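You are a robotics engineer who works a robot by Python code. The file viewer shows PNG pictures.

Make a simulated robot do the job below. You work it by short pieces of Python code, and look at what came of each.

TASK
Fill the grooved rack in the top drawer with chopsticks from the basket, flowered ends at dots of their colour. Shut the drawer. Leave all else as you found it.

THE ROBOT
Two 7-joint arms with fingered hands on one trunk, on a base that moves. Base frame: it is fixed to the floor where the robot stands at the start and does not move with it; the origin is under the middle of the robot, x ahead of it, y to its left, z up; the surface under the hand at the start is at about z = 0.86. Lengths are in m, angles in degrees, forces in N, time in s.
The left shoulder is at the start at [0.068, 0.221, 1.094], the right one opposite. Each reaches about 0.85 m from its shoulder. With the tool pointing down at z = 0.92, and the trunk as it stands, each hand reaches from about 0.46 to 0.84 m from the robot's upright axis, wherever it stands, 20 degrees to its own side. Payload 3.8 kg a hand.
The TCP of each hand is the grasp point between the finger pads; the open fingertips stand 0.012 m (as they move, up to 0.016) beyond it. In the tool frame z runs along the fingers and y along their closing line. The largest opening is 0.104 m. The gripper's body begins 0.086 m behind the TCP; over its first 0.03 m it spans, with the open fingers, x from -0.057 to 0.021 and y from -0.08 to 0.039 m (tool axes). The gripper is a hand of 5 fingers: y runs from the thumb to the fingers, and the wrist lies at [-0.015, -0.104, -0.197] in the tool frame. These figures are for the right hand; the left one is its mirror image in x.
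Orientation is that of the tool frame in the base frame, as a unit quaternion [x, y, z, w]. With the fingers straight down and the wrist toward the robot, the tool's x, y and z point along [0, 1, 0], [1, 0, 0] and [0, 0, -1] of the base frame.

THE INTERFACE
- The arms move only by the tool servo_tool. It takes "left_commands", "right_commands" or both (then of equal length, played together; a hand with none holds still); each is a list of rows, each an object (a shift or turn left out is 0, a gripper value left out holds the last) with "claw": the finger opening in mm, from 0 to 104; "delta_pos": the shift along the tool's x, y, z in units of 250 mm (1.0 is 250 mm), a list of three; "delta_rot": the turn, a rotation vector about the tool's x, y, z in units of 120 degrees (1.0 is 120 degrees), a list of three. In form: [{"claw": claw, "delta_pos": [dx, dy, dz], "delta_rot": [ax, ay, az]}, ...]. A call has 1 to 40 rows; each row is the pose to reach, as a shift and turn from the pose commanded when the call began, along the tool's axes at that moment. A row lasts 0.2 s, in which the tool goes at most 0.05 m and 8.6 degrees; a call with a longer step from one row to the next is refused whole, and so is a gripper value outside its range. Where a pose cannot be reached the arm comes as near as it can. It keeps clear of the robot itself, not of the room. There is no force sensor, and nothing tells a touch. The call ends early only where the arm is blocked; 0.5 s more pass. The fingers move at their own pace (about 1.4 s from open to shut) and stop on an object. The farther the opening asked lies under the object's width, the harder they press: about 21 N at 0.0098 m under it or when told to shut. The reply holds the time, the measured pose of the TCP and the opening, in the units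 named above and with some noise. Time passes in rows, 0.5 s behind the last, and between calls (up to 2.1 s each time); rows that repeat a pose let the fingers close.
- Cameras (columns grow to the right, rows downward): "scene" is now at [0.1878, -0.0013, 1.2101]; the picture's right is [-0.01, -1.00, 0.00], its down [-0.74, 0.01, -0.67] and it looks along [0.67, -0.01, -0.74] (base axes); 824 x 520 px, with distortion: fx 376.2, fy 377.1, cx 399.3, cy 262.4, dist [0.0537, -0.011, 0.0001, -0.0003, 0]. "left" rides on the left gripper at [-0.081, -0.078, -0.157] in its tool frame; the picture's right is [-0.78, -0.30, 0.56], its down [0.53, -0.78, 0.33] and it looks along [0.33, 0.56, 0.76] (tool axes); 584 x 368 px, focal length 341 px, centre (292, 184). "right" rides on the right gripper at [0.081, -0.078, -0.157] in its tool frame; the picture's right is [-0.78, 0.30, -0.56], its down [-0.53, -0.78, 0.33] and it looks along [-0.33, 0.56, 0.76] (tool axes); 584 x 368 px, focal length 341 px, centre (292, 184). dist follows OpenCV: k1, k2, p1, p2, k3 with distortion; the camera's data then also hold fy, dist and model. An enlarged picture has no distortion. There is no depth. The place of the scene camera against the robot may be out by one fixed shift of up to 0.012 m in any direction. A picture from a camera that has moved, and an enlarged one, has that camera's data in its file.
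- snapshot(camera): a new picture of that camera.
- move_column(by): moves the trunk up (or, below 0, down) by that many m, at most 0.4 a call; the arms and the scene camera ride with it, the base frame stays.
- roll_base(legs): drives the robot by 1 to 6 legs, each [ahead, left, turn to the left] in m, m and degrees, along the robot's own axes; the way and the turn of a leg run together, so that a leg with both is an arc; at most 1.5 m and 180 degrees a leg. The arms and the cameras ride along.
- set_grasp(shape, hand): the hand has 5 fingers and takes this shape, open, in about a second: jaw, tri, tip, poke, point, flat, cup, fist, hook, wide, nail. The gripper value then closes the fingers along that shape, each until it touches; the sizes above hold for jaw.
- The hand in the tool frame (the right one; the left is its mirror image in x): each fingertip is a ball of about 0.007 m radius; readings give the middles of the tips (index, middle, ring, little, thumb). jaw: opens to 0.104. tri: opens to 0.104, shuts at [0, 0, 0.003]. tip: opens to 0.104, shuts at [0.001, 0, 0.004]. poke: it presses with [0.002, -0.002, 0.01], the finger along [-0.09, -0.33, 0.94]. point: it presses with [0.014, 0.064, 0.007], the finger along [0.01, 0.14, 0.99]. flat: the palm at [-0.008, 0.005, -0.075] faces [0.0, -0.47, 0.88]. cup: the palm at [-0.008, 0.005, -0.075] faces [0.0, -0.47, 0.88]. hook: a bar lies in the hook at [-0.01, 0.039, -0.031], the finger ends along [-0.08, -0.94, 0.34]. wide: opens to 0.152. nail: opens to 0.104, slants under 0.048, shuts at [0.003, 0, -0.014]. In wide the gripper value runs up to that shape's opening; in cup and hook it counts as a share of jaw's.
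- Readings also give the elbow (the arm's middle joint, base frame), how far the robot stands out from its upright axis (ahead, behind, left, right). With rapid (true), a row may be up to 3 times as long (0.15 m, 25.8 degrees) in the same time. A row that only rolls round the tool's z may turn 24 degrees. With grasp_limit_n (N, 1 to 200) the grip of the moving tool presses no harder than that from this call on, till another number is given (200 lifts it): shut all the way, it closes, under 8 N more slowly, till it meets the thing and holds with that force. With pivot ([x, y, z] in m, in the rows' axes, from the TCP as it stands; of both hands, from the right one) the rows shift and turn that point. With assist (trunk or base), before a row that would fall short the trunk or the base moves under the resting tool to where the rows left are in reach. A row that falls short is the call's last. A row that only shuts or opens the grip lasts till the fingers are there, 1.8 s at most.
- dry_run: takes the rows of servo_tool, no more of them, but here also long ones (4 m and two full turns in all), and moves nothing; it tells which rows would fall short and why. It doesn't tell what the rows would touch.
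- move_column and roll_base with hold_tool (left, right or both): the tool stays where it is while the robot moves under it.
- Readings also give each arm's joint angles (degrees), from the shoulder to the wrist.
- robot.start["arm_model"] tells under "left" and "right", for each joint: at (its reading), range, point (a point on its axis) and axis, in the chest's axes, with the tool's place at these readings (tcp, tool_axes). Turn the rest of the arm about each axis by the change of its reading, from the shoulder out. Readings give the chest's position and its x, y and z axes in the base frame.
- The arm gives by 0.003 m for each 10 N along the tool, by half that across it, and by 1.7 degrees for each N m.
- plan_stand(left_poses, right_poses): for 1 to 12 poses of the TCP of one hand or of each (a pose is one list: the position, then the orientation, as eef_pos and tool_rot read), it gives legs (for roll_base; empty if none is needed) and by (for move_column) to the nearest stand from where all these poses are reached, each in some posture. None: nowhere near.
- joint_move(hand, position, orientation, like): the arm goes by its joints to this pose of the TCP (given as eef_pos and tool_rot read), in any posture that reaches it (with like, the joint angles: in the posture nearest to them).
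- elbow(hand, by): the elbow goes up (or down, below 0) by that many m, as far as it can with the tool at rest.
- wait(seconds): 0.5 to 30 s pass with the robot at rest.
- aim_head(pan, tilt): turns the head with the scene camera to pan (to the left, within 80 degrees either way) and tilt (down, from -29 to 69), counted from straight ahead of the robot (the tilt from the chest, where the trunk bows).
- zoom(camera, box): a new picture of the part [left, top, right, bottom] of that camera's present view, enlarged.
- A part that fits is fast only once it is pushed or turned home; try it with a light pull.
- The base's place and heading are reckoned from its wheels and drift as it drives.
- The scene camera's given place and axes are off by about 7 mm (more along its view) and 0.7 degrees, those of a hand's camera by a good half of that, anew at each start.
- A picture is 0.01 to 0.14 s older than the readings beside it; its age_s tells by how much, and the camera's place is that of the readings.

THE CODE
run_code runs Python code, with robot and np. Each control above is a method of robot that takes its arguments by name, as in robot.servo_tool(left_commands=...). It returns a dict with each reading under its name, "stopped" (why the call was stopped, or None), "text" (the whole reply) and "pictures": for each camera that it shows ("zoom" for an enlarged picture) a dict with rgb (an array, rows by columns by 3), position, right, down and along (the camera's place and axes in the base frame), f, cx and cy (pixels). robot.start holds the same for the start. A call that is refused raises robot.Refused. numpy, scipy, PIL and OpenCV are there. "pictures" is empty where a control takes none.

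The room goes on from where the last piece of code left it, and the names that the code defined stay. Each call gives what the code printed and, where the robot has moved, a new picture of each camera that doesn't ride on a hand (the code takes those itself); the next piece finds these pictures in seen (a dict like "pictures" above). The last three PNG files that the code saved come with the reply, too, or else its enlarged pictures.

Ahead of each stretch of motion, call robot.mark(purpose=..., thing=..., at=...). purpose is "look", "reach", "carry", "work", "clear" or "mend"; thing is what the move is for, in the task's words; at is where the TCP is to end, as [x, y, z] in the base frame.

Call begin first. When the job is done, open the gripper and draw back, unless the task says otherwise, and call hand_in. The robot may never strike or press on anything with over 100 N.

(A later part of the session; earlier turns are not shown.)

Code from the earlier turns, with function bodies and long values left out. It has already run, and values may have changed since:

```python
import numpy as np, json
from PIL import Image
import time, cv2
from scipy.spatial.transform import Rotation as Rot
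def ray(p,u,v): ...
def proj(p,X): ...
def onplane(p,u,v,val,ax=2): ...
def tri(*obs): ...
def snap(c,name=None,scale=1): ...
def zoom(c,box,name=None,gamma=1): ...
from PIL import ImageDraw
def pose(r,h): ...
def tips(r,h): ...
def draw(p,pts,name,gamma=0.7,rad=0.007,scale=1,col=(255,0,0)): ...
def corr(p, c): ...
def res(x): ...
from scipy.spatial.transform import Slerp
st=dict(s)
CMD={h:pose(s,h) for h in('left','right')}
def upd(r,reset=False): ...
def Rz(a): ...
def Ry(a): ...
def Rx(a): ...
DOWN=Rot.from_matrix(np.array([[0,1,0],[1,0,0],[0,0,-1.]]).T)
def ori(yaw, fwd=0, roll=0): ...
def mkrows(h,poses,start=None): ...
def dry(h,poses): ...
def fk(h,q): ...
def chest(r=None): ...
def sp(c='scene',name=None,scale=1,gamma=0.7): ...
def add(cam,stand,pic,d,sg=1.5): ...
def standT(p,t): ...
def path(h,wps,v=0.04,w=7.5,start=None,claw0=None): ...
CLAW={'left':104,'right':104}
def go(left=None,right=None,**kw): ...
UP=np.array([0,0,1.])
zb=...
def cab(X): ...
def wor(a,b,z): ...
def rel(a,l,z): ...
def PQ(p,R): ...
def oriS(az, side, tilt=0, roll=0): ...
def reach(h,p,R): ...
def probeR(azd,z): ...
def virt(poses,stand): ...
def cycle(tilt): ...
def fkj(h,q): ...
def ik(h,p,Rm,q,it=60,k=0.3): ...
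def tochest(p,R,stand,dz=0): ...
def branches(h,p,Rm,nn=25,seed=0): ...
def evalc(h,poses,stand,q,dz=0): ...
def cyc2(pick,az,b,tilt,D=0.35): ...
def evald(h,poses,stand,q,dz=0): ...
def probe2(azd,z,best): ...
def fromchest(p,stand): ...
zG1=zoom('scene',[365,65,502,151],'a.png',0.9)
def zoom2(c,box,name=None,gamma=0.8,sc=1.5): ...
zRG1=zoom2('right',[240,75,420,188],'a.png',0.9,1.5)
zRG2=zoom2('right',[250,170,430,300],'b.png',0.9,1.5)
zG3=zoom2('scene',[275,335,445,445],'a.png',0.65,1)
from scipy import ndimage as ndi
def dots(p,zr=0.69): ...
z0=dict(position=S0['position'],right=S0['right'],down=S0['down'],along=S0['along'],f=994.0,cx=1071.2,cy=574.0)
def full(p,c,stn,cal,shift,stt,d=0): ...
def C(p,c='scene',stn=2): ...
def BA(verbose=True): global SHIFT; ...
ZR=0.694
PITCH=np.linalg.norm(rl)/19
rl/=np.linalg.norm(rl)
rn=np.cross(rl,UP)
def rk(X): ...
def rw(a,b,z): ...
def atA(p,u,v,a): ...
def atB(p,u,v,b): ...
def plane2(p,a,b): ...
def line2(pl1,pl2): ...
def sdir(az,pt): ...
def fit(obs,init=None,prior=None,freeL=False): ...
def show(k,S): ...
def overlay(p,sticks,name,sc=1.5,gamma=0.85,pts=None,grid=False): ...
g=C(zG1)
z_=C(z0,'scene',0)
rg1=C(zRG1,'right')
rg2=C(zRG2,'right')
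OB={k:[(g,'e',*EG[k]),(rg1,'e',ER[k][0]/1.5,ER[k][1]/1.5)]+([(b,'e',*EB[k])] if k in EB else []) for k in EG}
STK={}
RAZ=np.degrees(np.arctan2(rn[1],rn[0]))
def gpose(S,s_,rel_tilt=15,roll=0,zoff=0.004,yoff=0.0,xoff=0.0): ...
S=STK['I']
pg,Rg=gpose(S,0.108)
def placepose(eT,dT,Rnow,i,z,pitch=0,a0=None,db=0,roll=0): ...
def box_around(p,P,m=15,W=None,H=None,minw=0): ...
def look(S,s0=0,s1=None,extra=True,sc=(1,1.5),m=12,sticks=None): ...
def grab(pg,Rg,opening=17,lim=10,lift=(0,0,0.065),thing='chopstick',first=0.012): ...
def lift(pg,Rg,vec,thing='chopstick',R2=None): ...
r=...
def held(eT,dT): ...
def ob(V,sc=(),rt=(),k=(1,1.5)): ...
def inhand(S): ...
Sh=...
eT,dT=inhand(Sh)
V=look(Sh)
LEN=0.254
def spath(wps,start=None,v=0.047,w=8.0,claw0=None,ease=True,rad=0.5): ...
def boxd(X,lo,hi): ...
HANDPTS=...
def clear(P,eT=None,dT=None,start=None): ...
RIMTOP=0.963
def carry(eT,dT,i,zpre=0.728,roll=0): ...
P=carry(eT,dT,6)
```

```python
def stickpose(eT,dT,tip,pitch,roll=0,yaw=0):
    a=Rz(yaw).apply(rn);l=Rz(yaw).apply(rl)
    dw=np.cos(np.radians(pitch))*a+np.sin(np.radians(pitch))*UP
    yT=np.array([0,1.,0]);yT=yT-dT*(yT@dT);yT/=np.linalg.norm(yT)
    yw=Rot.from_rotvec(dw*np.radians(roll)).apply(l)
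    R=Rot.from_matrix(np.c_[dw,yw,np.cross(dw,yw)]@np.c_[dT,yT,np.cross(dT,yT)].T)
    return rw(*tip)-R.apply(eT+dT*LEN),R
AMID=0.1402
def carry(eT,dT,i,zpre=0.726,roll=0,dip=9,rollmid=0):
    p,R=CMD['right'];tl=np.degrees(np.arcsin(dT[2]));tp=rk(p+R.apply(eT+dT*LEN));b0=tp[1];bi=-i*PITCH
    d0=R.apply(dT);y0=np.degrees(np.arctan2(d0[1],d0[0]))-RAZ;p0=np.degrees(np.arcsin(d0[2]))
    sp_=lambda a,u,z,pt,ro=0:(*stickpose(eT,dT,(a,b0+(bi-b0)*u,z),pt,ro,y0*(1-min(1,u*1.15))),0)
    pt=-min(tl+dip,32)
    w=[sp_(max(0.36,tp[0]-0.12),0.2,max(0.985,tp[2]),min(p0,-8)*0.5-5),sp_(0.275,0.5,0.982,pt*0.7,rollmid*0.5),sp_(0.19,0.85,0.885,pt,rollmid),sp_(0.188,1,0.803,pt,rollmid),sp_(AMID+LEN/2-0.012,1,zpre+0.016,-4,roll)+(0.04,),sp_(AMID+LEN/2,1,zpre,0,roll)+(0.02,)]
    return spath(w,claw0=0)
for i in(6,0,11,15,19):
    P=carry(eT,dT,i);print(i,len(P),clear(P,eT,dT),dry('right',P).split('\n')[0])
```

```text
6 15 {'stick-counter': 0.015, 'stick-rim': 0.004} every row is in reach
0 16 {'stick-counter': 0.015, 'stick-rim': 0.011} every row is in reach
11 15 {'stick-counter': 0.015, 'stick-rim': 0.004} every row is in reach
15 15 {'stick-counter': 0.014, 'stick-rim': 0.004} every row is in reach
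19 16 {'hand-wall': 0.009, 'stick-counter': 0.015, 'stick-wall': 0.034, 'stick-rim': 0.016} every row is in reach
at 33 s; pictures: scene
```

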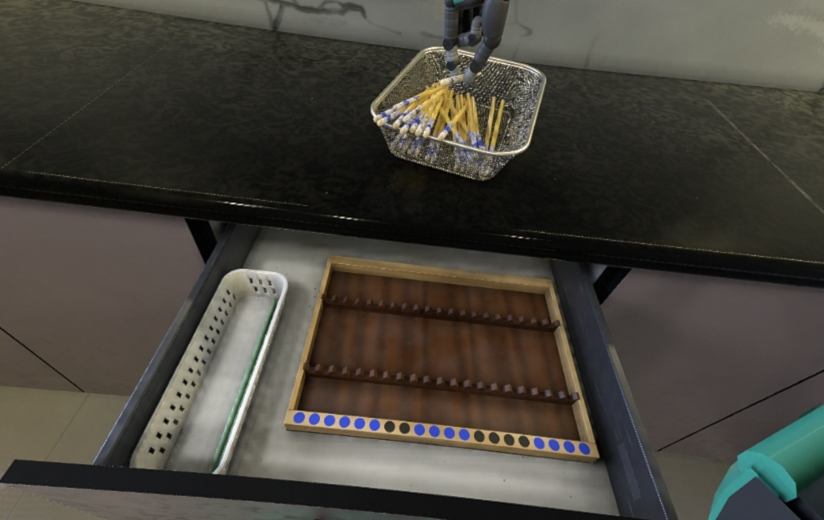

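```python
def carry(eT,dT,i,zpre=0.726,roll=0,dip=9,rollmid=0):
    p,R=CMD['right'];tl=np.degrees(np.arcsin(dT[2]));tp=rk(p+R.apply(eT+dT*LEN));b0=tp[1];bi=-i*PITCH
    d0=R.apply(dT);y0=np.degrees(np.arctan2(d0[1],d0[0]))-RAZ;p0=np.degrees(np.arcsin(d0[2]))
    sp_=lambda a,u,z,pt,ro=0:(*stickpose(eT,dT,(a,b0+(bi-b0)*u,z),pt,ro,y0*(1-min(1,u*1.15))),0)
    pt=-min(tl+dip,32)
    w=[sp_(max(0.38,tp[0]-0.11),0.2,max(0.99,tp[2]),min(p0,-8)*0.5-5),sp_(0.255,0.5,0.988,pt*0.7,rollmid*0.5),sp_(0.186,0.85,0.89,pt,rollmid),sp_(0.184,1,0.80,pt,rollmid),sp_(AMID+LEN/2-0.012,1,zpre+0.016,-4,roll)+(0.04,),sp_(AMID+LEN/2,1,zpre,0,roll)+(0.02,)]
    return spath(w,claw0=0)
def run(P,purpose,thing,eT=None,dT=None,minc=0.008,**kw):
    c=clear(P,eT,dT);t=dry('right',P).split('\n')[0];print(len(P),'rows',c,t)
    if not t.startswith('every row') or (c and min(c.values())<minc): print('NOT RUN');return None
    robot.mark(purpose=purpose,thing=thing,at=[float(v) for v in P[-1][0]])
    return go(right=P,**kw)
def rackpts(i):
    b=-i*PITCH
    return np.array([rw(0,b,ZR),rw(0.0662,b,0.6855),rw(0.19,b,0.6855),rw(0.2715,b,ZR)])
def lookrack(S,i,sc=(1.3,1.5)):
    out={};K=rackpts(i);ends=[S['e'],S['e']+S['d']*LEN]
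    for c,nm,k in(('scene','a.png',sc[0]),('right','b.png',sc[1])):
        p=C(snap(c),c);out[c+'_full']=p
        q=C(zoom(c,box_around(p,np.vstack([K,ends]),12)),c);out[c]=q
        overlay(q,{'':S},nm,k,0.7)
        im=Image.open(nm);d=ImageDraw.Draw(im)
        for u,v in (proj(q,K)+0.5)*k-0.5: d.line([u-5,v,u+5,v],fill=(0,255,0));d.line([u,v-5,u,v+5],fill=(0,255,0))
        im.save(nm)
    return out
r=run(carry(eT,dT,6),'carry','black-flowered chopstick to its groove',eT,dT)
if r: V=lookrack(held(eT,dT),6)
```

```text
15 rows {'stick-counter': 0.019, 'stick-rim': 0.017} every row is in reach
right at [0.334 0.334 0.727] err [-0.0015 -0.0007 -0.0027] rot err [-0.25  0.11  0.16] gap 0.0007 q [97.9, 74.3, -122.0, 129.7, 31.4, -32.1, 24.0] elbow [0.2696, -0.057, 1.0751]
t 36.4 stopped None
at 36 s; pictures: scene, a.png, b.png
```

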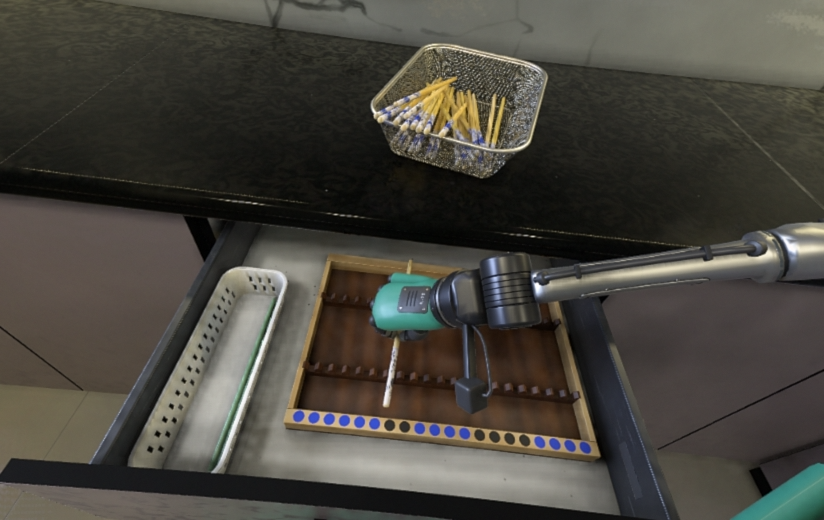

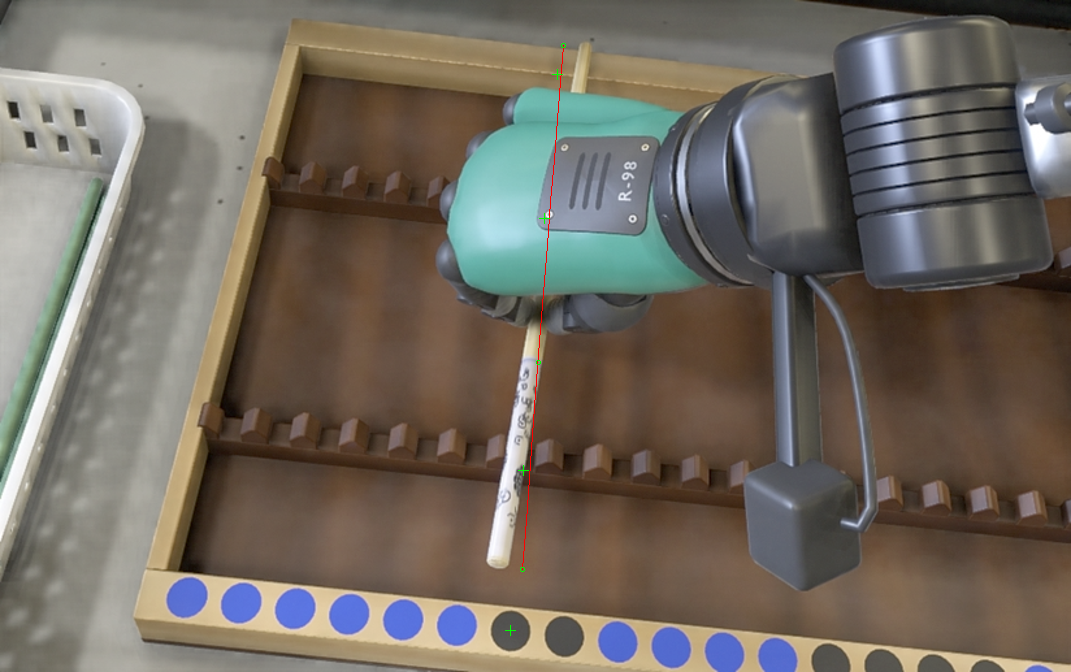

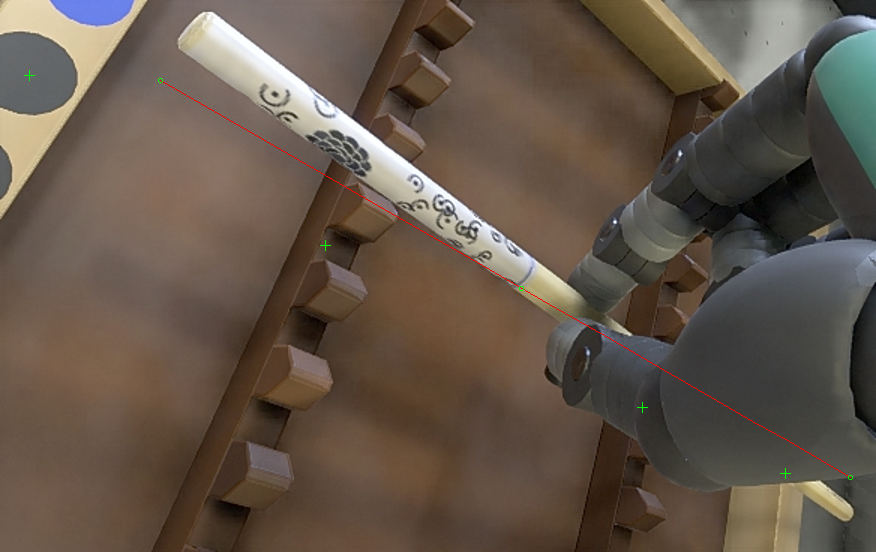

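```python
Sh=fit(ob(V,[('e',497,562),('t',586,44),('s',531,361)],[('e',195,32),('s',521,275),('t',848,517)],(1.3,1.5)),held(eT,dT),freeL=True);show('I',Sh)
print(rk(Sh['e']),rk(Sh['e']+Sh['d']*Sh['L']))
_=inhand(Sh)
V=lookrack(Sh,6)
```

```text
I end [0.2288 0.3339 0.7251] az -0.8 pitch -1.2 L 0.2615 cost 1.6 tip [0.4902 0.3304 0.7198]
[ 0.0119 -0.1109  0.7251] [ 0.2725 -0.1315  0.7198]
in tool: dir [-0.9494  0.0547  0.3093] yaw 3.3 tilt 18.0 grip at 0.1066 nearest [ 0.002  -0.0022  0.0065]
at 36 s; pictures: a.png, b.png
```

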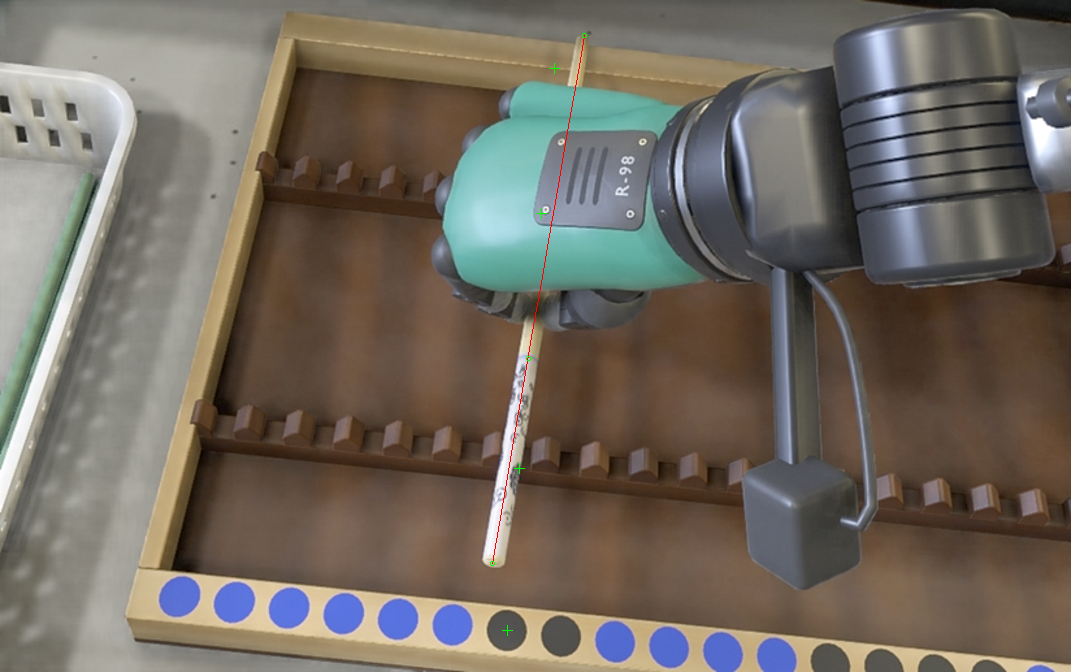

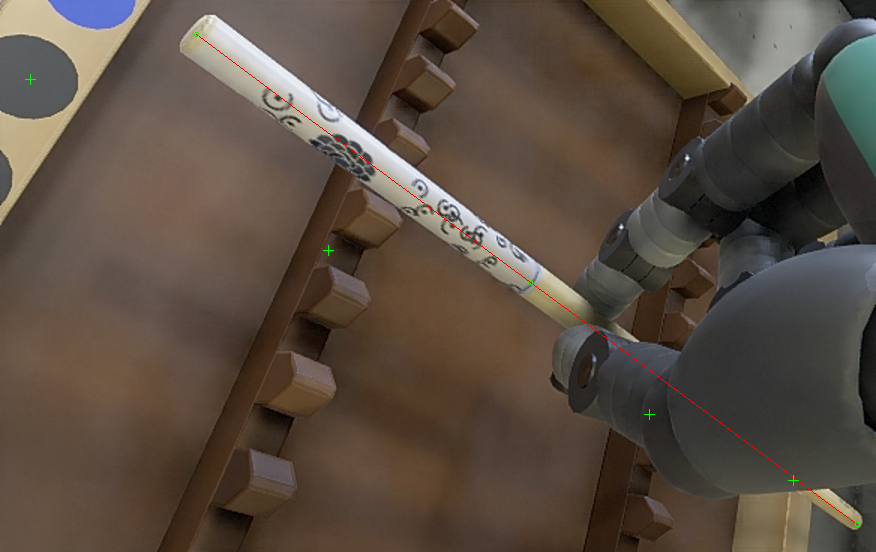

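```python
for L_ in(0.245,0.25,0.255,0.26):
    LEN=L_;S_=fit(ob(V,[('e',493,562),('t',584,35),('s',529,358)],[('e',197,35),('s',531,283),('t',857,523)],(1.3,1.5)),Sh);show(str(L_),S_)
LEN=0.254
RF=sp('right','a.png',1.5,0.7)
zR_a=zoom2('right',[330,230,490,368],'b.png',0.7,1.5)
zS_a=zoom2('scene',[330,355,467,441],'c.png',0.7,1)
```

```text
0.245 end [0.2306 0.3345 0.7212] az -1.3 pitch 2.1 L 0.2454 cost 42.8 tip [0.4758 0.329  0.7302]
0.25 end [0.23   0.3343 0.7225] az -1.1 pitch 1.1 L 0.2503 cost 22.1 tip [0.4802 0.3294 0.7272]
0.255 end [0.2294 0.334  0.7238] az -0.9 pitch 0.1 L 0.2552 cost 8.3 tip [0.4845 0.3299 0.7243]
0.26 end [0.2288 0.3337 0.7252] az -0.7 pitch -0.8 L 0.2601 cost 1.3 tip [0.4888 0.3304 0.7214]
at 36 s; pictures: a.png, b.png, c.png
```

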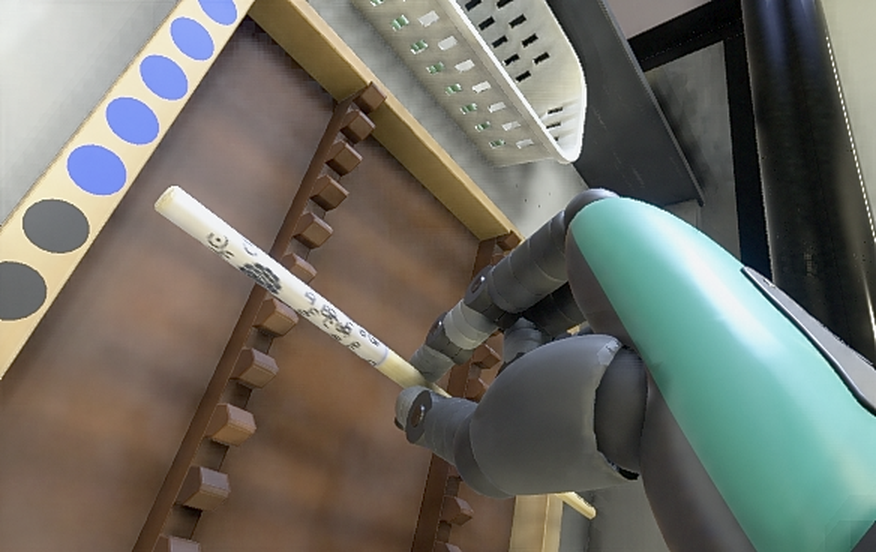

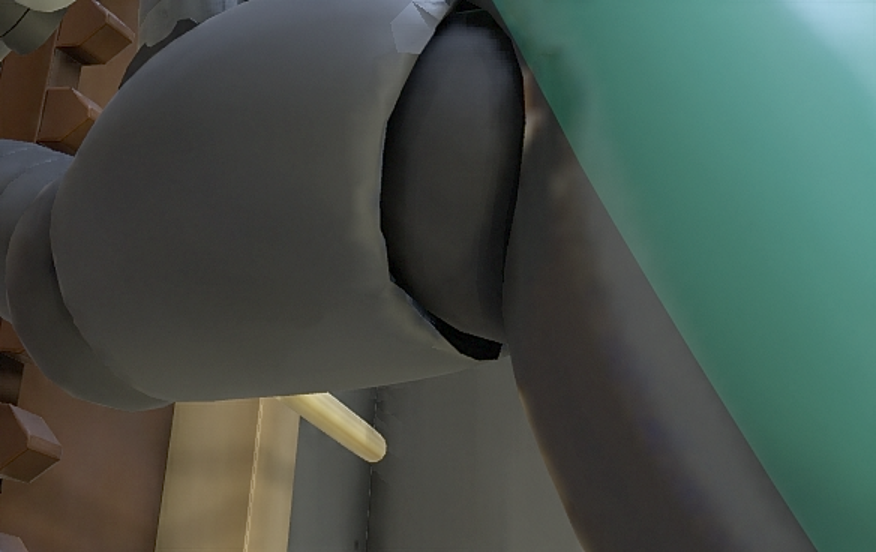

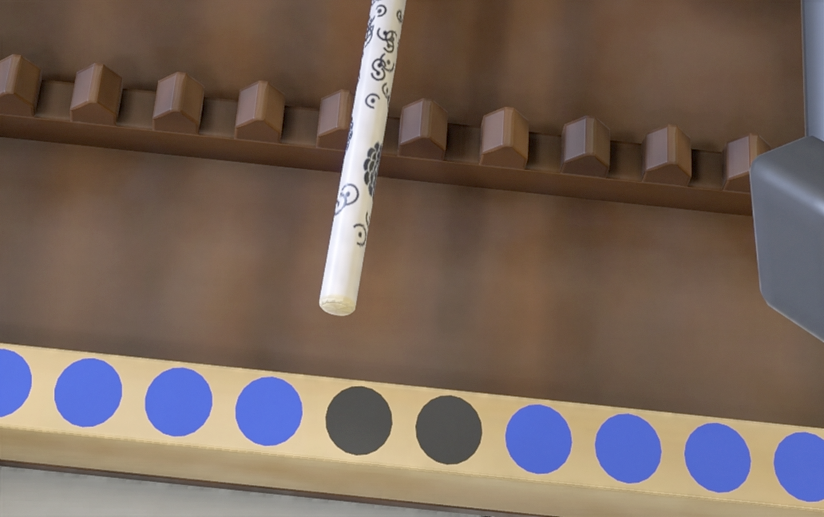

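```python
def blob(p,u,v,tol=28):
    a=cv2.GaussianBlur(p['rgb'],(0,0),0.8).astype(float);c=a[int(v),int(u)]
    dist=np.linalg.norm(a-c,axis=2);lab,_=ndi.label(dist<70);m=lab==lab[int(v),int(u)]
    m=ndi.binary_fill_holes(m);vv,uu=ndi.center_of_mass(m);return (uu,vv),m.sum()
dd={}
for i,uv in zip((2,3,4,5,6),((192,37),(163,77),(132,120),(96,169),(56,226))):
    c,a_=blob(RF,uv[0]/1.5,uv[1]/1.5);print(i,c,a_);dd['dot%02d'%i]=c
add('right',2,RF,dd|dict(nc0n=(371/1.5,81/1.5),nc0f=(386/1.5,97/1.5),hs_e=(168/1.5,200/1.5),hs_t=(592/1.5,514/1.5)),0.6)
dd={}
for i,uv in zip(range(3,11),((88,392),(178,401),(268,411),(358,420),(448,429),(538,438),(628,447),(717,457))):
    c,a_=blob(zS_a,*uv);dd['dot%02d'%i]=c
add('scene',2,zS_a,dd|dict(hs_e=(338,304)),1.5)
zS_b=zoom2('scene',[345,245,482,331],'a.png',0.7,1)
add('scene',2,zG3,dict(nc0n=(136,152),nc0f=(143,122)),2)
PT=BA()
print(PT['dot00'],PT['dot19'],PT['dot06'],BA.sd['dot06'],PT['hs_e'],np.linalg.norm(PT['dot00']-PT['dot19'])/19,PT['nc0n'],PT['nc0f'],PT['fc0n'],PT['fc0f'])
```

```text
2 (np.float64(127.62241379310345), np.float64(25.448275862068964)) 580
3 (np.float64(108.8475073313783), np.float64(51.14956011730205)) 682
4 (np.float64(87.86148238153099), np.float64(80.07290400972053)) 823
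5 (np.float64(64.011), np.float64(112.939)) 1000
6 (np.float64(36.749188311688314), np.float64(150.37256493506493)) 1232
cost 38.2438876819803 n 630 stands {0: array([ 0.0019, -0.0019,  0.0012]), 1: array([ 0.0003, -0.0011,  0.0017]), 2: array([0., 0., 0.])} shift [-0.0044 -0.0025 -0.0023] max res 7.333539971858409
scene [-0.0024 -0.001   0.0044 -0.0186  0.0024 -0.0129] sd [0.0022 0.0016 0.0014 0.002  0.0015 0.0013]
left [-0.0017 -0.0015 -0.0032 -0.0024 -0.001  -0.0006] sd [0.001  0.0011 0.0011 0.0028 0.0027 0.0029]
right [ 0.0001 -0.0013  0.0039  0.005   0.0044 -0.0016] sd [0.0009 0.001  0.0011 0.0026 0.0023 0.0024]
[0.2097 0.4437 0.6939] [0.2344 0.0662 0.6939] [0.2174 0.3245 0.6939] [0.0008 0.0006 0.0015] [0.2297 0.3332 0.7264] 0.019914047151786258 [0.2755 0.4602 0.6937] [0.2859 0.4612 0.6933] [0.3992 0.4673 0.6951] [0.4092 0.4683 0.6941]
at 36 s; pictures: a.png
```

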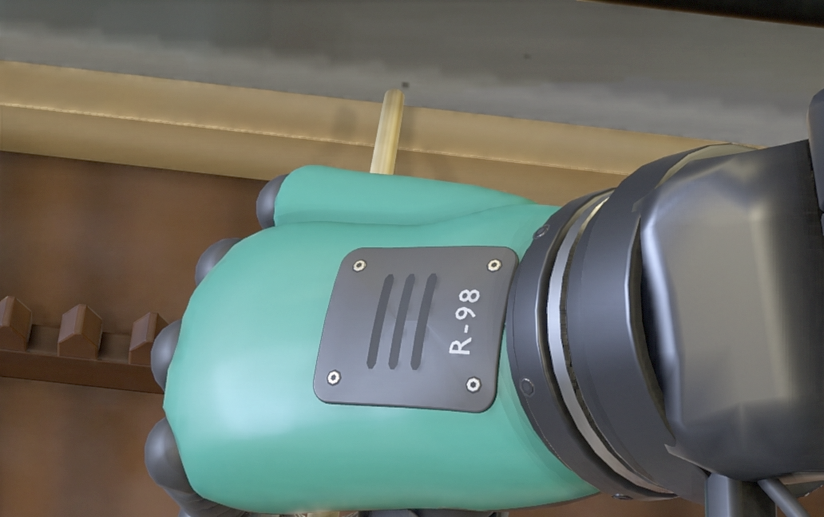

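```python
RO=PT['dot00'].copy();ZR=RO[2];rl=PT['dot00']-PT['dot19'];PITCH=np.linalg.norm(rl)/19;rl[2]=0;rl/=np.linalg.norm(rl);rn=np.cross(rl,UP);RAZ=np.degrees(np.arctan2(rn[1],rn[0]))
ra=C(zR_a,'right');sb=C(zS_b);sa=C(zS_a);rf=C(RF,'right')
print('far inner, hand cam',[rk(onplane(ra,u/1.5,v/1.5,ZR)) for u,v in((262,400),(246,550))])
print('far inner, scene',[rk(onplane(sb,u,v,ZR)) for u,v in((2,103),(340,141),(560,165))])
print('far outer, hand cam',[rk(onplane(ra,u/1.5,v/1.5,ZR)) for u,v in((300,418),(288,550))])
print('far outer, scene',[rk(onplane(sb,u,v,ZR)) for u,v in((2,61),(340,99))])
print('near inner hand',[rk(onplane(rf,u/1.5,v/1.5,ZR)) for u,v in((0,378),(250,10))],'scene',[rk(onplane(sa,u,v,ZR)) for u,v in((0,344),(823,425))])
X,e=tri((sb,394,91),(ra,379/1.5,451/1.5));E,e2=tri((sa,338,305),(rf,168/1.5,200/1.5));print(rk(X),e,rk(E),e2,np.linalg.norm(X-E))
```

```text
far inner, hand cam [array([ 0.2706, -0.1243,  0.6939]), array([ 0.2706, -0.1537,  0.6939])]
far inner, scene [array([ 0.2722, -0.0154,  0.6939]), array([ 0.2723, -0.1173,  0.6939]), array([ 0.2726, -0.184 ,  0.6939])]
far outer, hand cam [array([ 0.2883, -0.124 ,  0.6939]), array([ 0.2885, -0.1509,  0.6939])]
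far outer, scene [array([ 0.289 , -0.0127,  0.6939]), array([ 0.2891, -0.1162,  0.6939])]
near inner hand [array([ 0.0086, -0.1583,  0.6939]), array([ 0.0097, -0.0108,  0.6939])] scene [array([ 0.0083, -0.0388,  0.6939]), array([ 0.0093, -0.2231,  0.6939])]
[ 0.2704 -0.131   0.7211] [0.0004, 0.0004] [ 0.0127 -0.1116  0.7261] [0.0002, 0.0002] 0.2585219823443842
at 36 s; pictures: none, as the robot has not moved
```

```python
zR_t=zoom2('right',[100,215,240,345],'a.png',0.55,1.5)
zS_t=zoom('scene',[365,345,502,431]);im=Image.fromarray((255*(zS_t['rgb']/255.)**0.55).astype(np.uint8)).crop((150,120,450,300)).resize((1200,720),Image.BICUBIC);im.save('b.png')
```

```text
at 36 s; pictures: a.png, b.png
```

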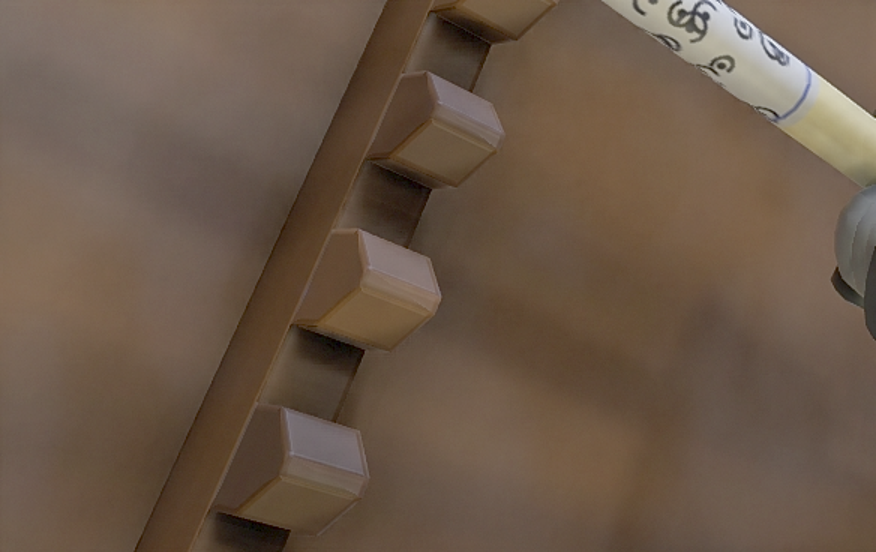

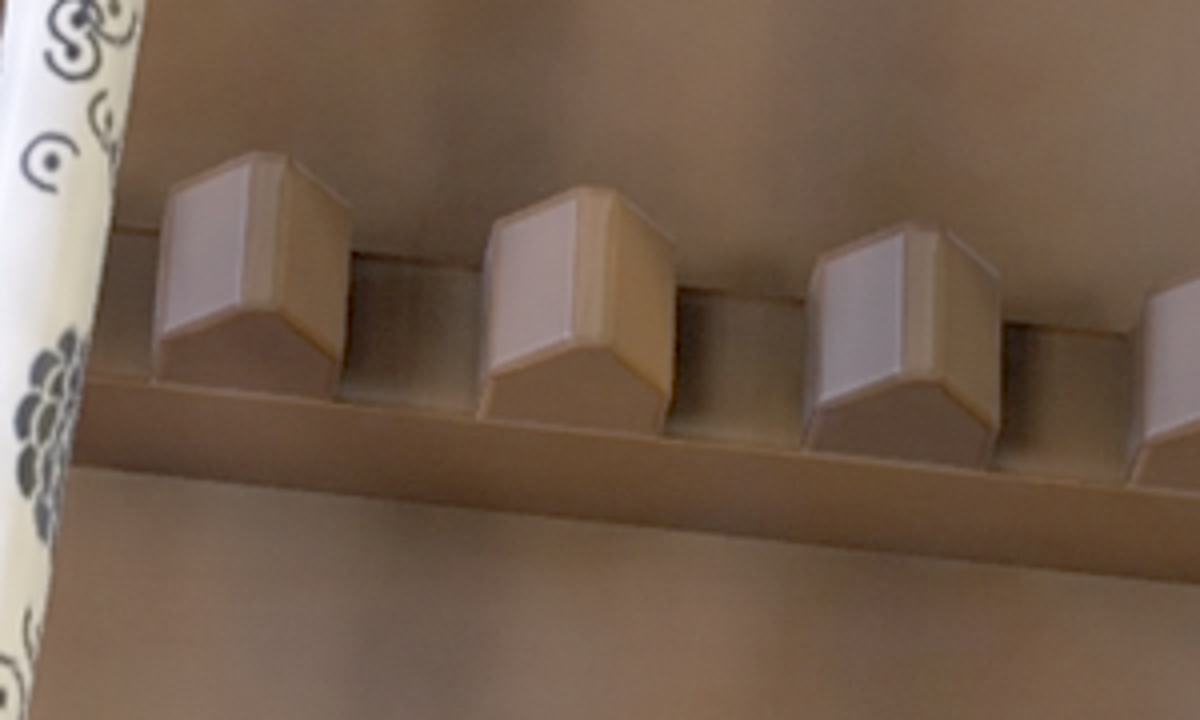

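```python
rt=C(zR_t,'right');st_=C(zS_t)
for nm,a,b in[('baseL',(402,73),(478,418)),('baseR',(366,158),(663,432)),('apexF',(437,113),(592,345)),('apexB',(502,138),(598,187)),('baseL',(331,230),(803,448)),('baseR',(292,323),(990,467)),('apexF',(365,277),(918,377)),('apexB',(439,300),(928,225)),('eaveR',(381,160),(670,392))]:
    X,e=tri((rt,(a[0]+.5)/1.5-.5,(a[1]+.5)/1.5-.5),(st_,150+(b[0]+.5)/4-.5,120+(b[1]+.5)/4-.5));print(nm,rk(X),e)
print(PITCH*7.5)
print(atA(rt,260/1.5,265/1.5,0.0675))
```

```text
baseL [ 0.0418 -0.1392  0.7364] [0.0004, 0.0004]
baseR [ 0.0387 -0.1485  0.7437] [0.0006, 0.0006]
apexF [ 0.0412 -0.144   0.7473] [0.0008, 0.0008]
apexB [ 0.049  -0.1436  0.747 ] [0.0021, 0.0021]
baseL [ 0.0359 -0.1554  0.7493] [0.0007, 0.0007]
baseR [ 0.0301 -0.1635  0.7622] [0.0007, 0.0007]
apexF [ 0.0341 -0.1595  0.7618] [0.0013, 0.0013]
apexB [ 0.0416 -0.1594  0.7611] [0.0026, 0.0026]
eaveR [ 0.0396 -0.1485  0.7454] [0.0011, 0.0011]
0.14935535363839694
[ 0.0675 -0.1476  0.6661]
at 36 s; pictures: none, as the robot has not moved
```

```python
for nm,a,b in[('baseL',(402,73),(153,381)),('baseR',(366,158),(335,398)),('apexF',(437,113),(258,308)),('apexB',(502,138),(268,153)),('baseL',(331,230),(478,418)),('baseR',(292,323),(663,432)),('apexF',(365,277),(592,345)),('apexB',(439,300),(598,187)),('eaveR',(312,325),(670,392)),('baseL',(256,404),(803,448)),('baseR',(212,510),(990,467)),('apexF',(284,467),(918,377))]:
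    X,e=tri((rt,(a[0]+.5)/1.5-.5,(a[1]+.5)/1.5-.5),(st_,150+(b[0]+.5)/4-.5,120+(b[1]+.5)/4-.5));print(nm,rk(X),e)
print(PITCH*np.array([6.5,7.5,8.5]))
```

```text
baseL [ 0.0657 -0.1239  0.6848] [0.0001, 0.0001]
baseR [ 0.0658 -0.135   0.6851] [0.0001, 0.0001]
apexF [ 0.0666 -0.1294  0.6951] [0.0002, 0.0002]
apexB [ 0.0754 -0.1291  0.6966] [0.0002, 0.0002]
baseL [ 0.0659 -0.1438  0.684 ] [0.0001, 0.0001]
baseR [ 0.0652 -0.1549  0.6861] [0.0002, 0.0002]
apexF [ 0.0656 -0.1493  0.6967] [0.0, 0.0]
apexB [ 0.0747 -0.149   0.698 ] [0.0003, 0.0003]
eaveR [ 0.066  -0.1548  0.6895] [0.0004, 0.0004]
baseL [ 0.0659 -0.1636  0.6845] [0.0002, 0.0002]
baseR [ 0.0644 -0.1745  0.688 ] [0.0001, 0.0001]
apexF [ 0.0665 -0.1691  0.6948] [0.0001, 0.0001]
[0.1294 0.1494 0.1693]
at 36 s; pictures: none, as the robot has not moved
```

```python
LEN=0.257
def mk(E,X): 
    d=(X-E)/np.linalg.norm(X-E);m=(X+E)/2
    return dict(e=m-d*LEN/2,d=d,L=LEN,az=np.degrees(np.arctan2(d[1],d[0])),pt=np.degrees(np.arcsin(d[2])))
X,e=tri((sb,394,91),(ra,379/1.5,451/1.5));Sh=mk(E,X);eT,dT=inhand(Sh)
def lower(Sh,i,z=0.692,pitch=0.0,da=0.0,db=0.0,thing='chopstick into its groove',rel=None):
    """rigid correction of the measured stick Sh onto groove i"""
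    p,R=CMD['right'];dw=np.cos(np.radians(pitch))*rn+np.sin(np.radians(pitch))*UP
    ax=np.cross(Sh['d'],dw);dR=Rot.from_rotvec(ax/np.linalg.norm(ax)*np.arcsin(np.linalg.norm(ax)))
    m0=Sh['e']+Sh['d']*LEN/2;m1=rw(AMID+da,-i*PITCH+db,z)
    p1=m1+dR.apply(p-m0);R1=dR*R;h=p[2]-p1[2]
    nrot=int(np.ceil(np.degrees(dR.magnitude())/7))
    P=[]
    for k in range(1,nrot+1):
        u=k/nrot;P.append((p+(p1+UP*h*0.62-p)*u,Rot.from_rotvec(dR.as_rotvec()*u)*R,0))
    P+=[(p1+UP*h*0.28,R1,0),(p1+UP*h*0.06,R1,0),(p1,R1,0)]
    print('turn',np.degrees(dR.as_rotvec()).round(1),'shift',rk(m1)-rk(m0))
    robot.mark(purpose='carry',thing=thing,at=[float(v) for v in p1])
    return P
r=go(right=lower(Sh,6,0.6915,thing='black-flowered chopstick into its groove'))
def target(i,z=0.689): return mk(rw(AMID-LEN/2,-i*PITCH,z),rw(AMID+LEN/2,-i*PITCH,z))
V=lookrack(target(6,0.6915),6)
```

```text
in tool: dir [-0.9495  0.0582  0.3083] yaw 3.5 tilt 18.0 grip at 0.1051 nearest [ 0.0016 -0.0026  0.0054]
turn [ 0.1 -1.1  4.3] shift [-0.0013  0.0018 -0.0321]
right at [0.3322 0.335  0.6969] err [-0.0016  0.0003 -0.0002] rot err [-0.25  0.26 -0.2 ] gap 0.0007 q [92.8, 72.0, -121.9, 125.5, 25.3, -27.2, 24.4] elbow [0.2733, -0.0483, 1.0665]
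t 37.4 stopped None
at 37 s; pictures: scene, a.png, b.png
```

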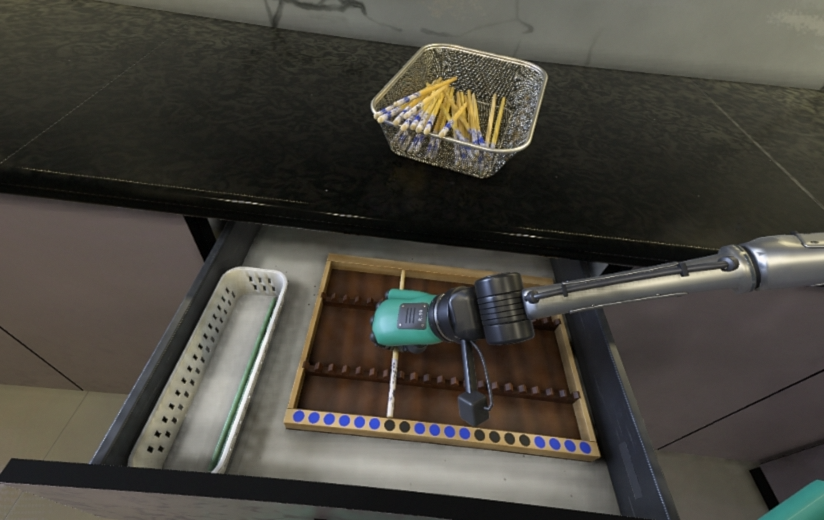

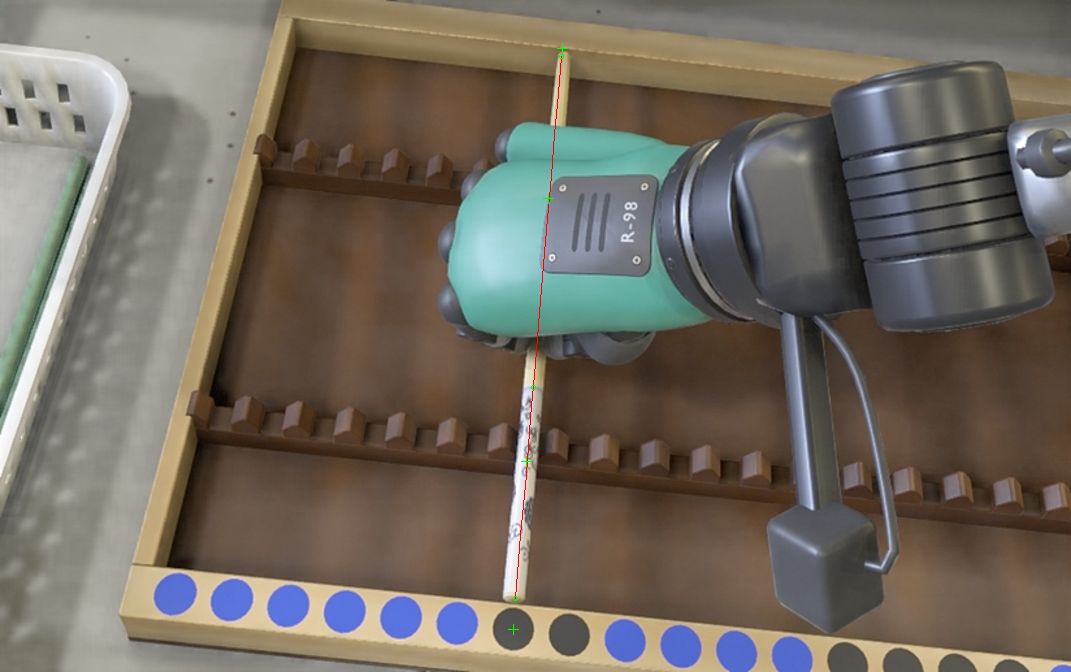

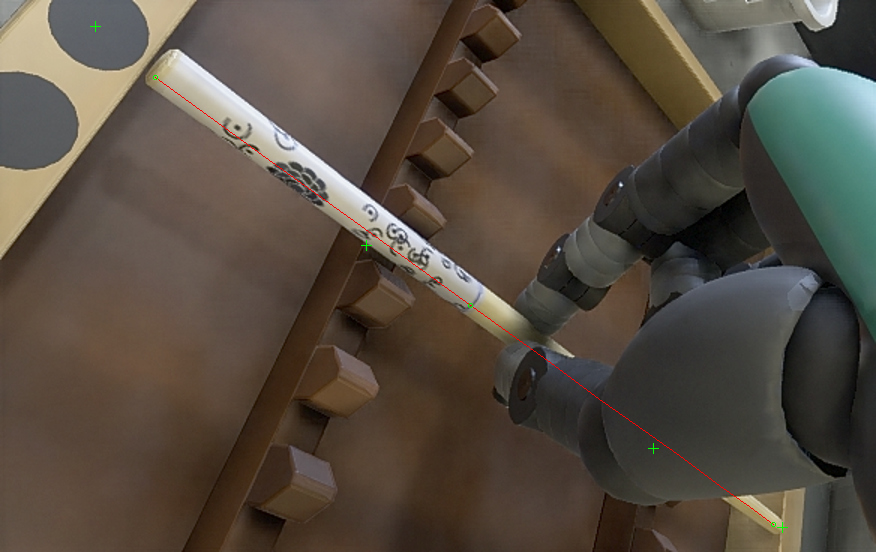

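```python
def ends(i,name='a.png',cams=('scene','right'),pts=None):
    """four close views: near and far end in both cameras; returns pics and the map from mosaic pixels"""
    K=pts if pts is not None else [rw(0.012,-i*PITCH,0.691),rw(0.268,-i*PITCH,0.691)];out=[];mos=Image.new('RGB',(800,600))
    for ci,c in enumerate(cams):
        p=C(snap(c),c)
        for j,X in enumerate(K):
            H,W=p['rgb'].shape[:2];u,v=proj(p,X)[0];w=W/6;h=H/6
            if c=='right' and j==0: w*=1.3;h*=1.3
            l=np.clip(u-w/2,0,W-w);t=np.clip(v-h/2,0,H-h)
            q=C(zoom(c,[l,t,l+w,t+h]),c);u,v=proj(q,X)[0];k=2.0 if c=='scene' else 1.3
            cw,ch=400/k,300/k;x0=int(np.clip(u-cw/2,0,q['rgb'].shape[1]-cw));y0=int(np.clip(v-ch/2,0,q['rgb'].shape[0]-ch))
            im=Image.fromarray((255*(q['rgb']/255.)**0.8).astype(np.uint8)).resize((400,300),Image.BICUBIC,box=(x0,y0,x0+cw,y0+ch))
            mos.paste(im,(400*j,300*ci));out.append((q,x0,y0,k,400*j,300*ci))
    mos.save(name);return out
def mo(M,u,v):
    q,x0,y0,k,ox,oy=M[int(v//300)*2+int(u//400)];return q,x0+(u-ox+.5)/k-.5,y0+(v-oy+.5)/k-.5
M=ends(6)
```

```text
at 37 s; pictures: a.png
```

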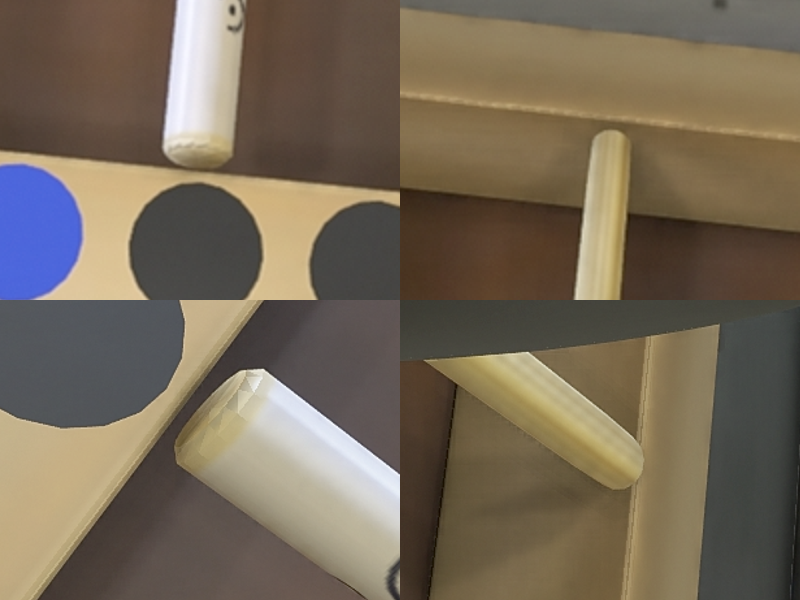

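```python
def pile(sticks,name='a.png',box=(365,65,502,151),sc=1.3):
    q=C(zoom('scene',box));overlay(q,sticks,name,sc);return q
del STK['I']
OB['D']=[o for o in OB['D'] if not(o[0] is b and o[1]=='s')] if False else [OB['D'][0],OB['D'][1],OB['D'][2],OB['D'][3],OB['D'][4],OB['D'][6]]
for k in STK:
    STK[k]=fit(OB[k],STK[k]);show(k,STK[k])
q=pile(STK)
print(tri(mo(M,197,152),mo(M,213,415))[0].round(4),rk(tri(mo(M,197,152),mo(M,213,415))[0]),rk(tri(mo(M,611,135),mo(M,630,472))[0]))
```

```text
A end [0.5254 0.4099 0.954 ] az -17.8 pitch -9.1 L 0.2570 cost 1.6 tip [0.767  0.3325 0.9131]
B end [0.5125 0.4021 0.9558] az -13.7 pitch -12.7 L 0.2570 cost 0.5 tip [0.7561 0.3427 0.8992]
C end [0.5852 0.3912 0.9451] az -21.3 pitch -9.7 L 0.2570 cost 1.4 tip [0.8213 0.2992 0.9016]
D end [0.5204 0.3825 0.9513] az -9.3 pitch -10.8 L 0.2570 cost 3.4 tip [0.7695 0.3419 0.9029]
E end [0.5307 0.3694 0.9577] az -11.8 pitch -12.4 L 0.2570 cost 0.8 tip [0.7764 0.3182 0.9024]
F end [0.4988 0.3687 0.9575] az -6.6 pitch -13.7 L 0.2570 cost 2.0 tip [0.7469 0.3399 0.8968]
G end [0.5168 0.3586 0.951 ] az -5.9 pitch -10.9 L 0.2570 cost 0.9 tip [0.7679 0.3327 0.9026]
H end [0.5089 0.3503 0.9522] az -5.2 pitch -11.2 L 0.2570 cost 0.8 tip [0.76   0.3274 0.9021]
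J end [0.5077 0.3391 0.9512] az -3.5 pitch -11.6 L 0.2570 cost 5.0 tip [0.759  0.3238 0.8994]
K end [0.5071 0.3204 0.9516] az -10.9 pitch -14.5 L 0.2570 cost 3.6 tip [0.7514 0.2733 0.8874]
[0.228  0.3259 0.6944] [ 0.0106 -0.1187  0.6944] [ 0.2689 -0.1208  0.6939]
at 37 s; pictures: a.png
```

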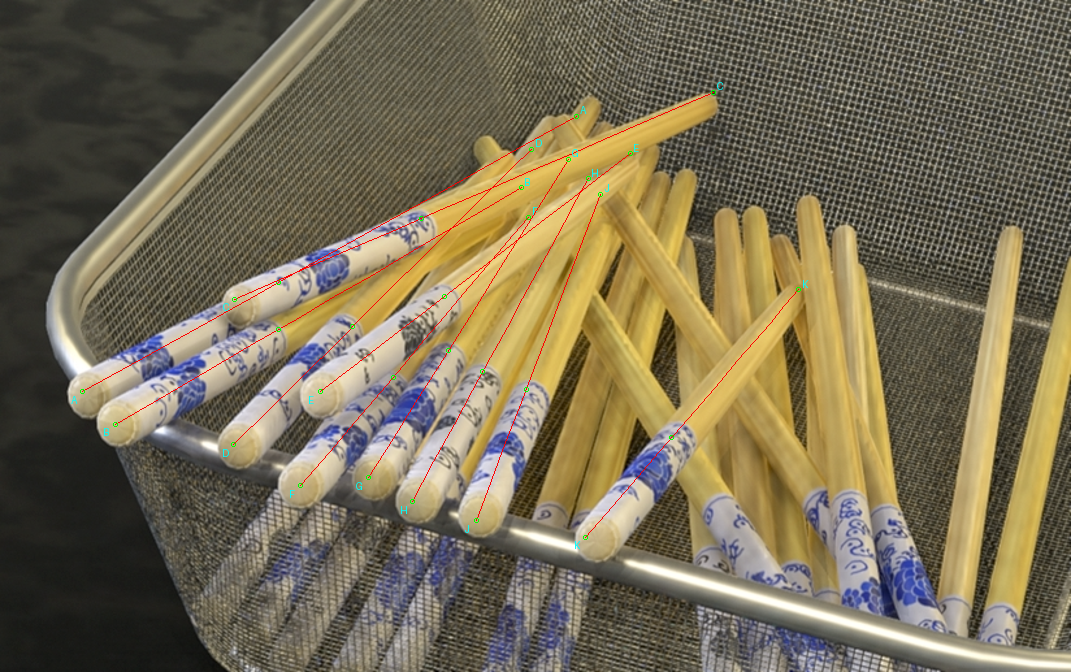

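```python
LEN=0.258
for old,new in((g,C(zG1)),(b,C(zb,'scene',1)),(z_,C(z0,'scene',0)),(rg1,C(zRG1,'right')),(rg2,C(zRG2,'right'))): old.update(new)
for k in STK: STK[k]=fit(OB[k],STK[k])
STK['K']['e']=STK['K']['e']+[0,-0.002,0]
def gpose(S,s_,rel_tilt=15,roll=0,zoff=0.004,yoff=-0.0015,yaw=3.5):
    R=Rz(S['az'])*Ry(-S['pt'])*Rx(roll)*Rz(-yaw)*Ry(-rel_tilt)*Rz(90)*DOWN
    return S['e']+S['d']*s_-R.apply([0,yoff,zoff]),R
def release(dz=0.0,opening=15,thing='chopstick in its groove'):
    p,R=CMD['right'];p=p-UP*dz
    robot.mark(purpose='clear',thing=thing,at=[float(v) for v in p+UP*0.03])
    return ([(p,R,0)] if dz else [])+[(p,R,opening),(p+UP*0.008,R,opening),(p+UP*0.03,R,opening)]
def to_basket(pg,Rg,start,opening=18,h=0.028,c0=15):
    p,R=start;q=rk(p);g_=rk(pg);pre=pg+UP*h
    Rm=Rz(RAZ-4)*Ry(0)*Rz(90)*DOWN;Rm2=Slerp([0,1],Rot.concatenate([Rm,Rg]))(0.5)
    bb=lambda u:q[1]+(g_[1]-q[1])*u
    w=[(rw(0.115,bb(0.15),0.86),Rm,opening),(rw(0.15,bb(0.35),0.93),Rm,opening),(rw(0.27,bb(0.75),1.005),Rm2,opening),(rw(g_[0]-0.035,bb(1),max(1.0,pre[2]+0.025)),Rg,opening),(pre,Rg,opening,0.03)]
    return spath(w,start=start,claw0=c0)
S=STK['K'];pg,Rg=gpose(S,0.108)
P0=release(0.003,15,'black-flowered chopstick in its groove');P=to_basket(pg,Rg,P0[-1][:2])
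print(len(P),clear(P,start=P0[-1][:2]),dry('right',P0+P).split('\n')[0])
```

```text
Traceback (most recent call last):
  File "code55", line 2, in <module>
    for old,new in((g,C(zG1)),(b,C(zb,'scene',1)),(z_,C(z0,'scene',0)),(rg1,C(zRG1,'right')),(rg2,C(zRG2,'right'))): old.update(new)
                                                                                                                     ^^^^^^^^^^
AttributeError: 'tuple' object has no attribute 'update'
at 37 s; pictures: none, as the robot has not moved
```

```python
PB=OB['C'][2][0]
for old,new in((OB['C'][0][0],C(zG1)),(PB,C(zb,'scene',1)),(OB['A'][4][0],C(z0,'scene',0)),(OB['C'][1][0],C(zRG1,'right')),(OB['I'][-1][0],C(zRG2,'right'))): old.update(new)
for k in STK: STK[k]=fit(OB[k],STK[k])
STK['K']['e']=STK['K']['e']+[0,-0.002,0]
def gpose(S,s_,rel_tilt=15,roll=0,zoff=0.004,yoff=-0.0015,yaw=3.5):
    R=Rz(S['az'])*Ry(-S['pt'])*Rx(roll)*Rz(-yaw)*Ry(-rel_tilt)*Rz(90)*DOWN
    return S['e']+S['d']*s_-R.apply([0,yoff,zoff]),R
def release(dz=0.0,opening=15,thing='chopstick in its groove'):
    p,R=CMD['right'];p=p-UP*dz
    return ([(p,R,0)] if dz else [])+[(p,R,opening),(p+UP*0.008,R,opening),(p+UP*0.03,R,opening)]
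def to_basket(pg,Rg,start,opening=18,h=0.028,c0=15):
    p,R=start;q=rk(p);g_=rk(pg);pre=pg+UP*h
    Rm=Rz(RAZ-4)*Ry(0)*Rz(90)*DOWN;Rm2=Slerp([0,1],Rot.concatenate([Rm,Rg]))(0.5)
    bb=lambda u:q[1]+(g_[1]-q[1])*u
    w=[(rw(0.115,bb(0.15),0.86),Rm,opening),(rw(0.15,bb(0.35),0.93),Rm,opening),(rw(0.27,bb(0.75),1.005),Rm2,opening),(rw(g_[0]-0.035,bb(1),max(1.0,pre[2]+0.025)),Rg,opening),(pre,Rg,opening,0.03)]
    return spath(w,start=start,claw0=c0)
S=STK['K'];pg,Rg=gpose(S,0.108)
P0=release(0.003,15);P=to_basket(pg,Rg,P0[-1][:2])
print(len(P),clear(P,start=P0[-1][:2]),dry('right',P0+P).split('\n')[0])
```

```text
13 {'hand-rim': 0.037} every row is in reach
at 37 s; pictures: scene
```

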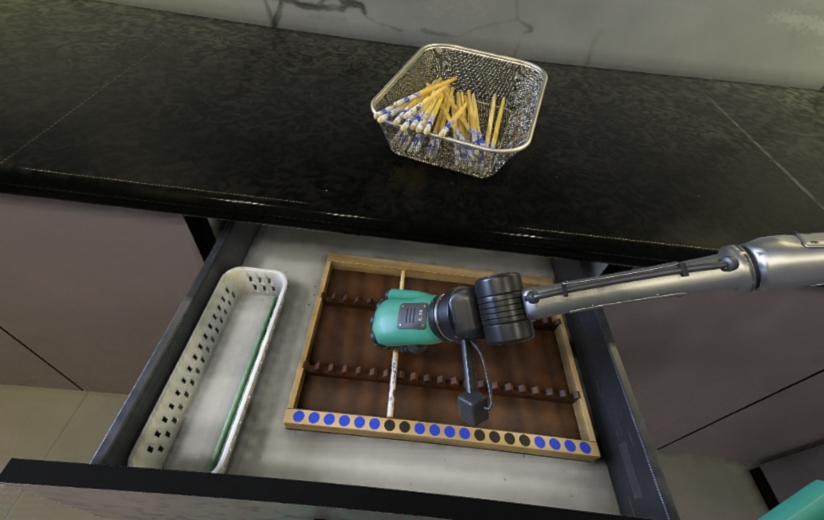

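```python
HANDPTS=np.r_[HANDPTS,[[0,0.015,0.004,0.008],[0,-0.017,0.004,0.009]]]
def rackview(name='c.png',box=(275,240,615,470),sc=1):
    q=C(zoom('scene',box));im=Image.fromarray((255*(q['rgb']/255.)**0.8).astype(np.uint8))
    if sc!=1: im=im.resize((int(im.width*sc),int(im.height*sc)),Image.BICUBIC)
    im.save(name);return q
robot.mark(purpose='clear',thing='black-flowered chopstick in its groove',at=[float(v) for v in P0[-1][0]])
r=go(right=P0)
r=run(P,'reach','blue-flowered chopstick in the basket')
V=look(S);q=rackview()
```

```text
right at [0.3337 0.335  0.7228] err [-0.0001  0.0003 -0.0013] rot err [-0.18 -0.21  0.05] gap 0.0139 q [97.1, 74.6, -122.2, 128.8, 32.0, -29.0, 18.7] elbow [0.2705, -0.0573, 1.0731]
t 39.4 stopped None
13 rows {'hand-rim': 0.023} every row is in reach
right at [0.6104 0.2998 0.9572] err [-0.0005 -0.0002  0.0012] rot err [ 0.04  0.16 -0.08] gap 0.0158 q [114.9, 55.1, -102.5, 60.7, 121.7, -65.2, -45.0] elbow [0.314, 0.0303, 1.1407]
t 42.4 stopped None
at 42 s; pictures: scene, a.png, b.png, c.png
```

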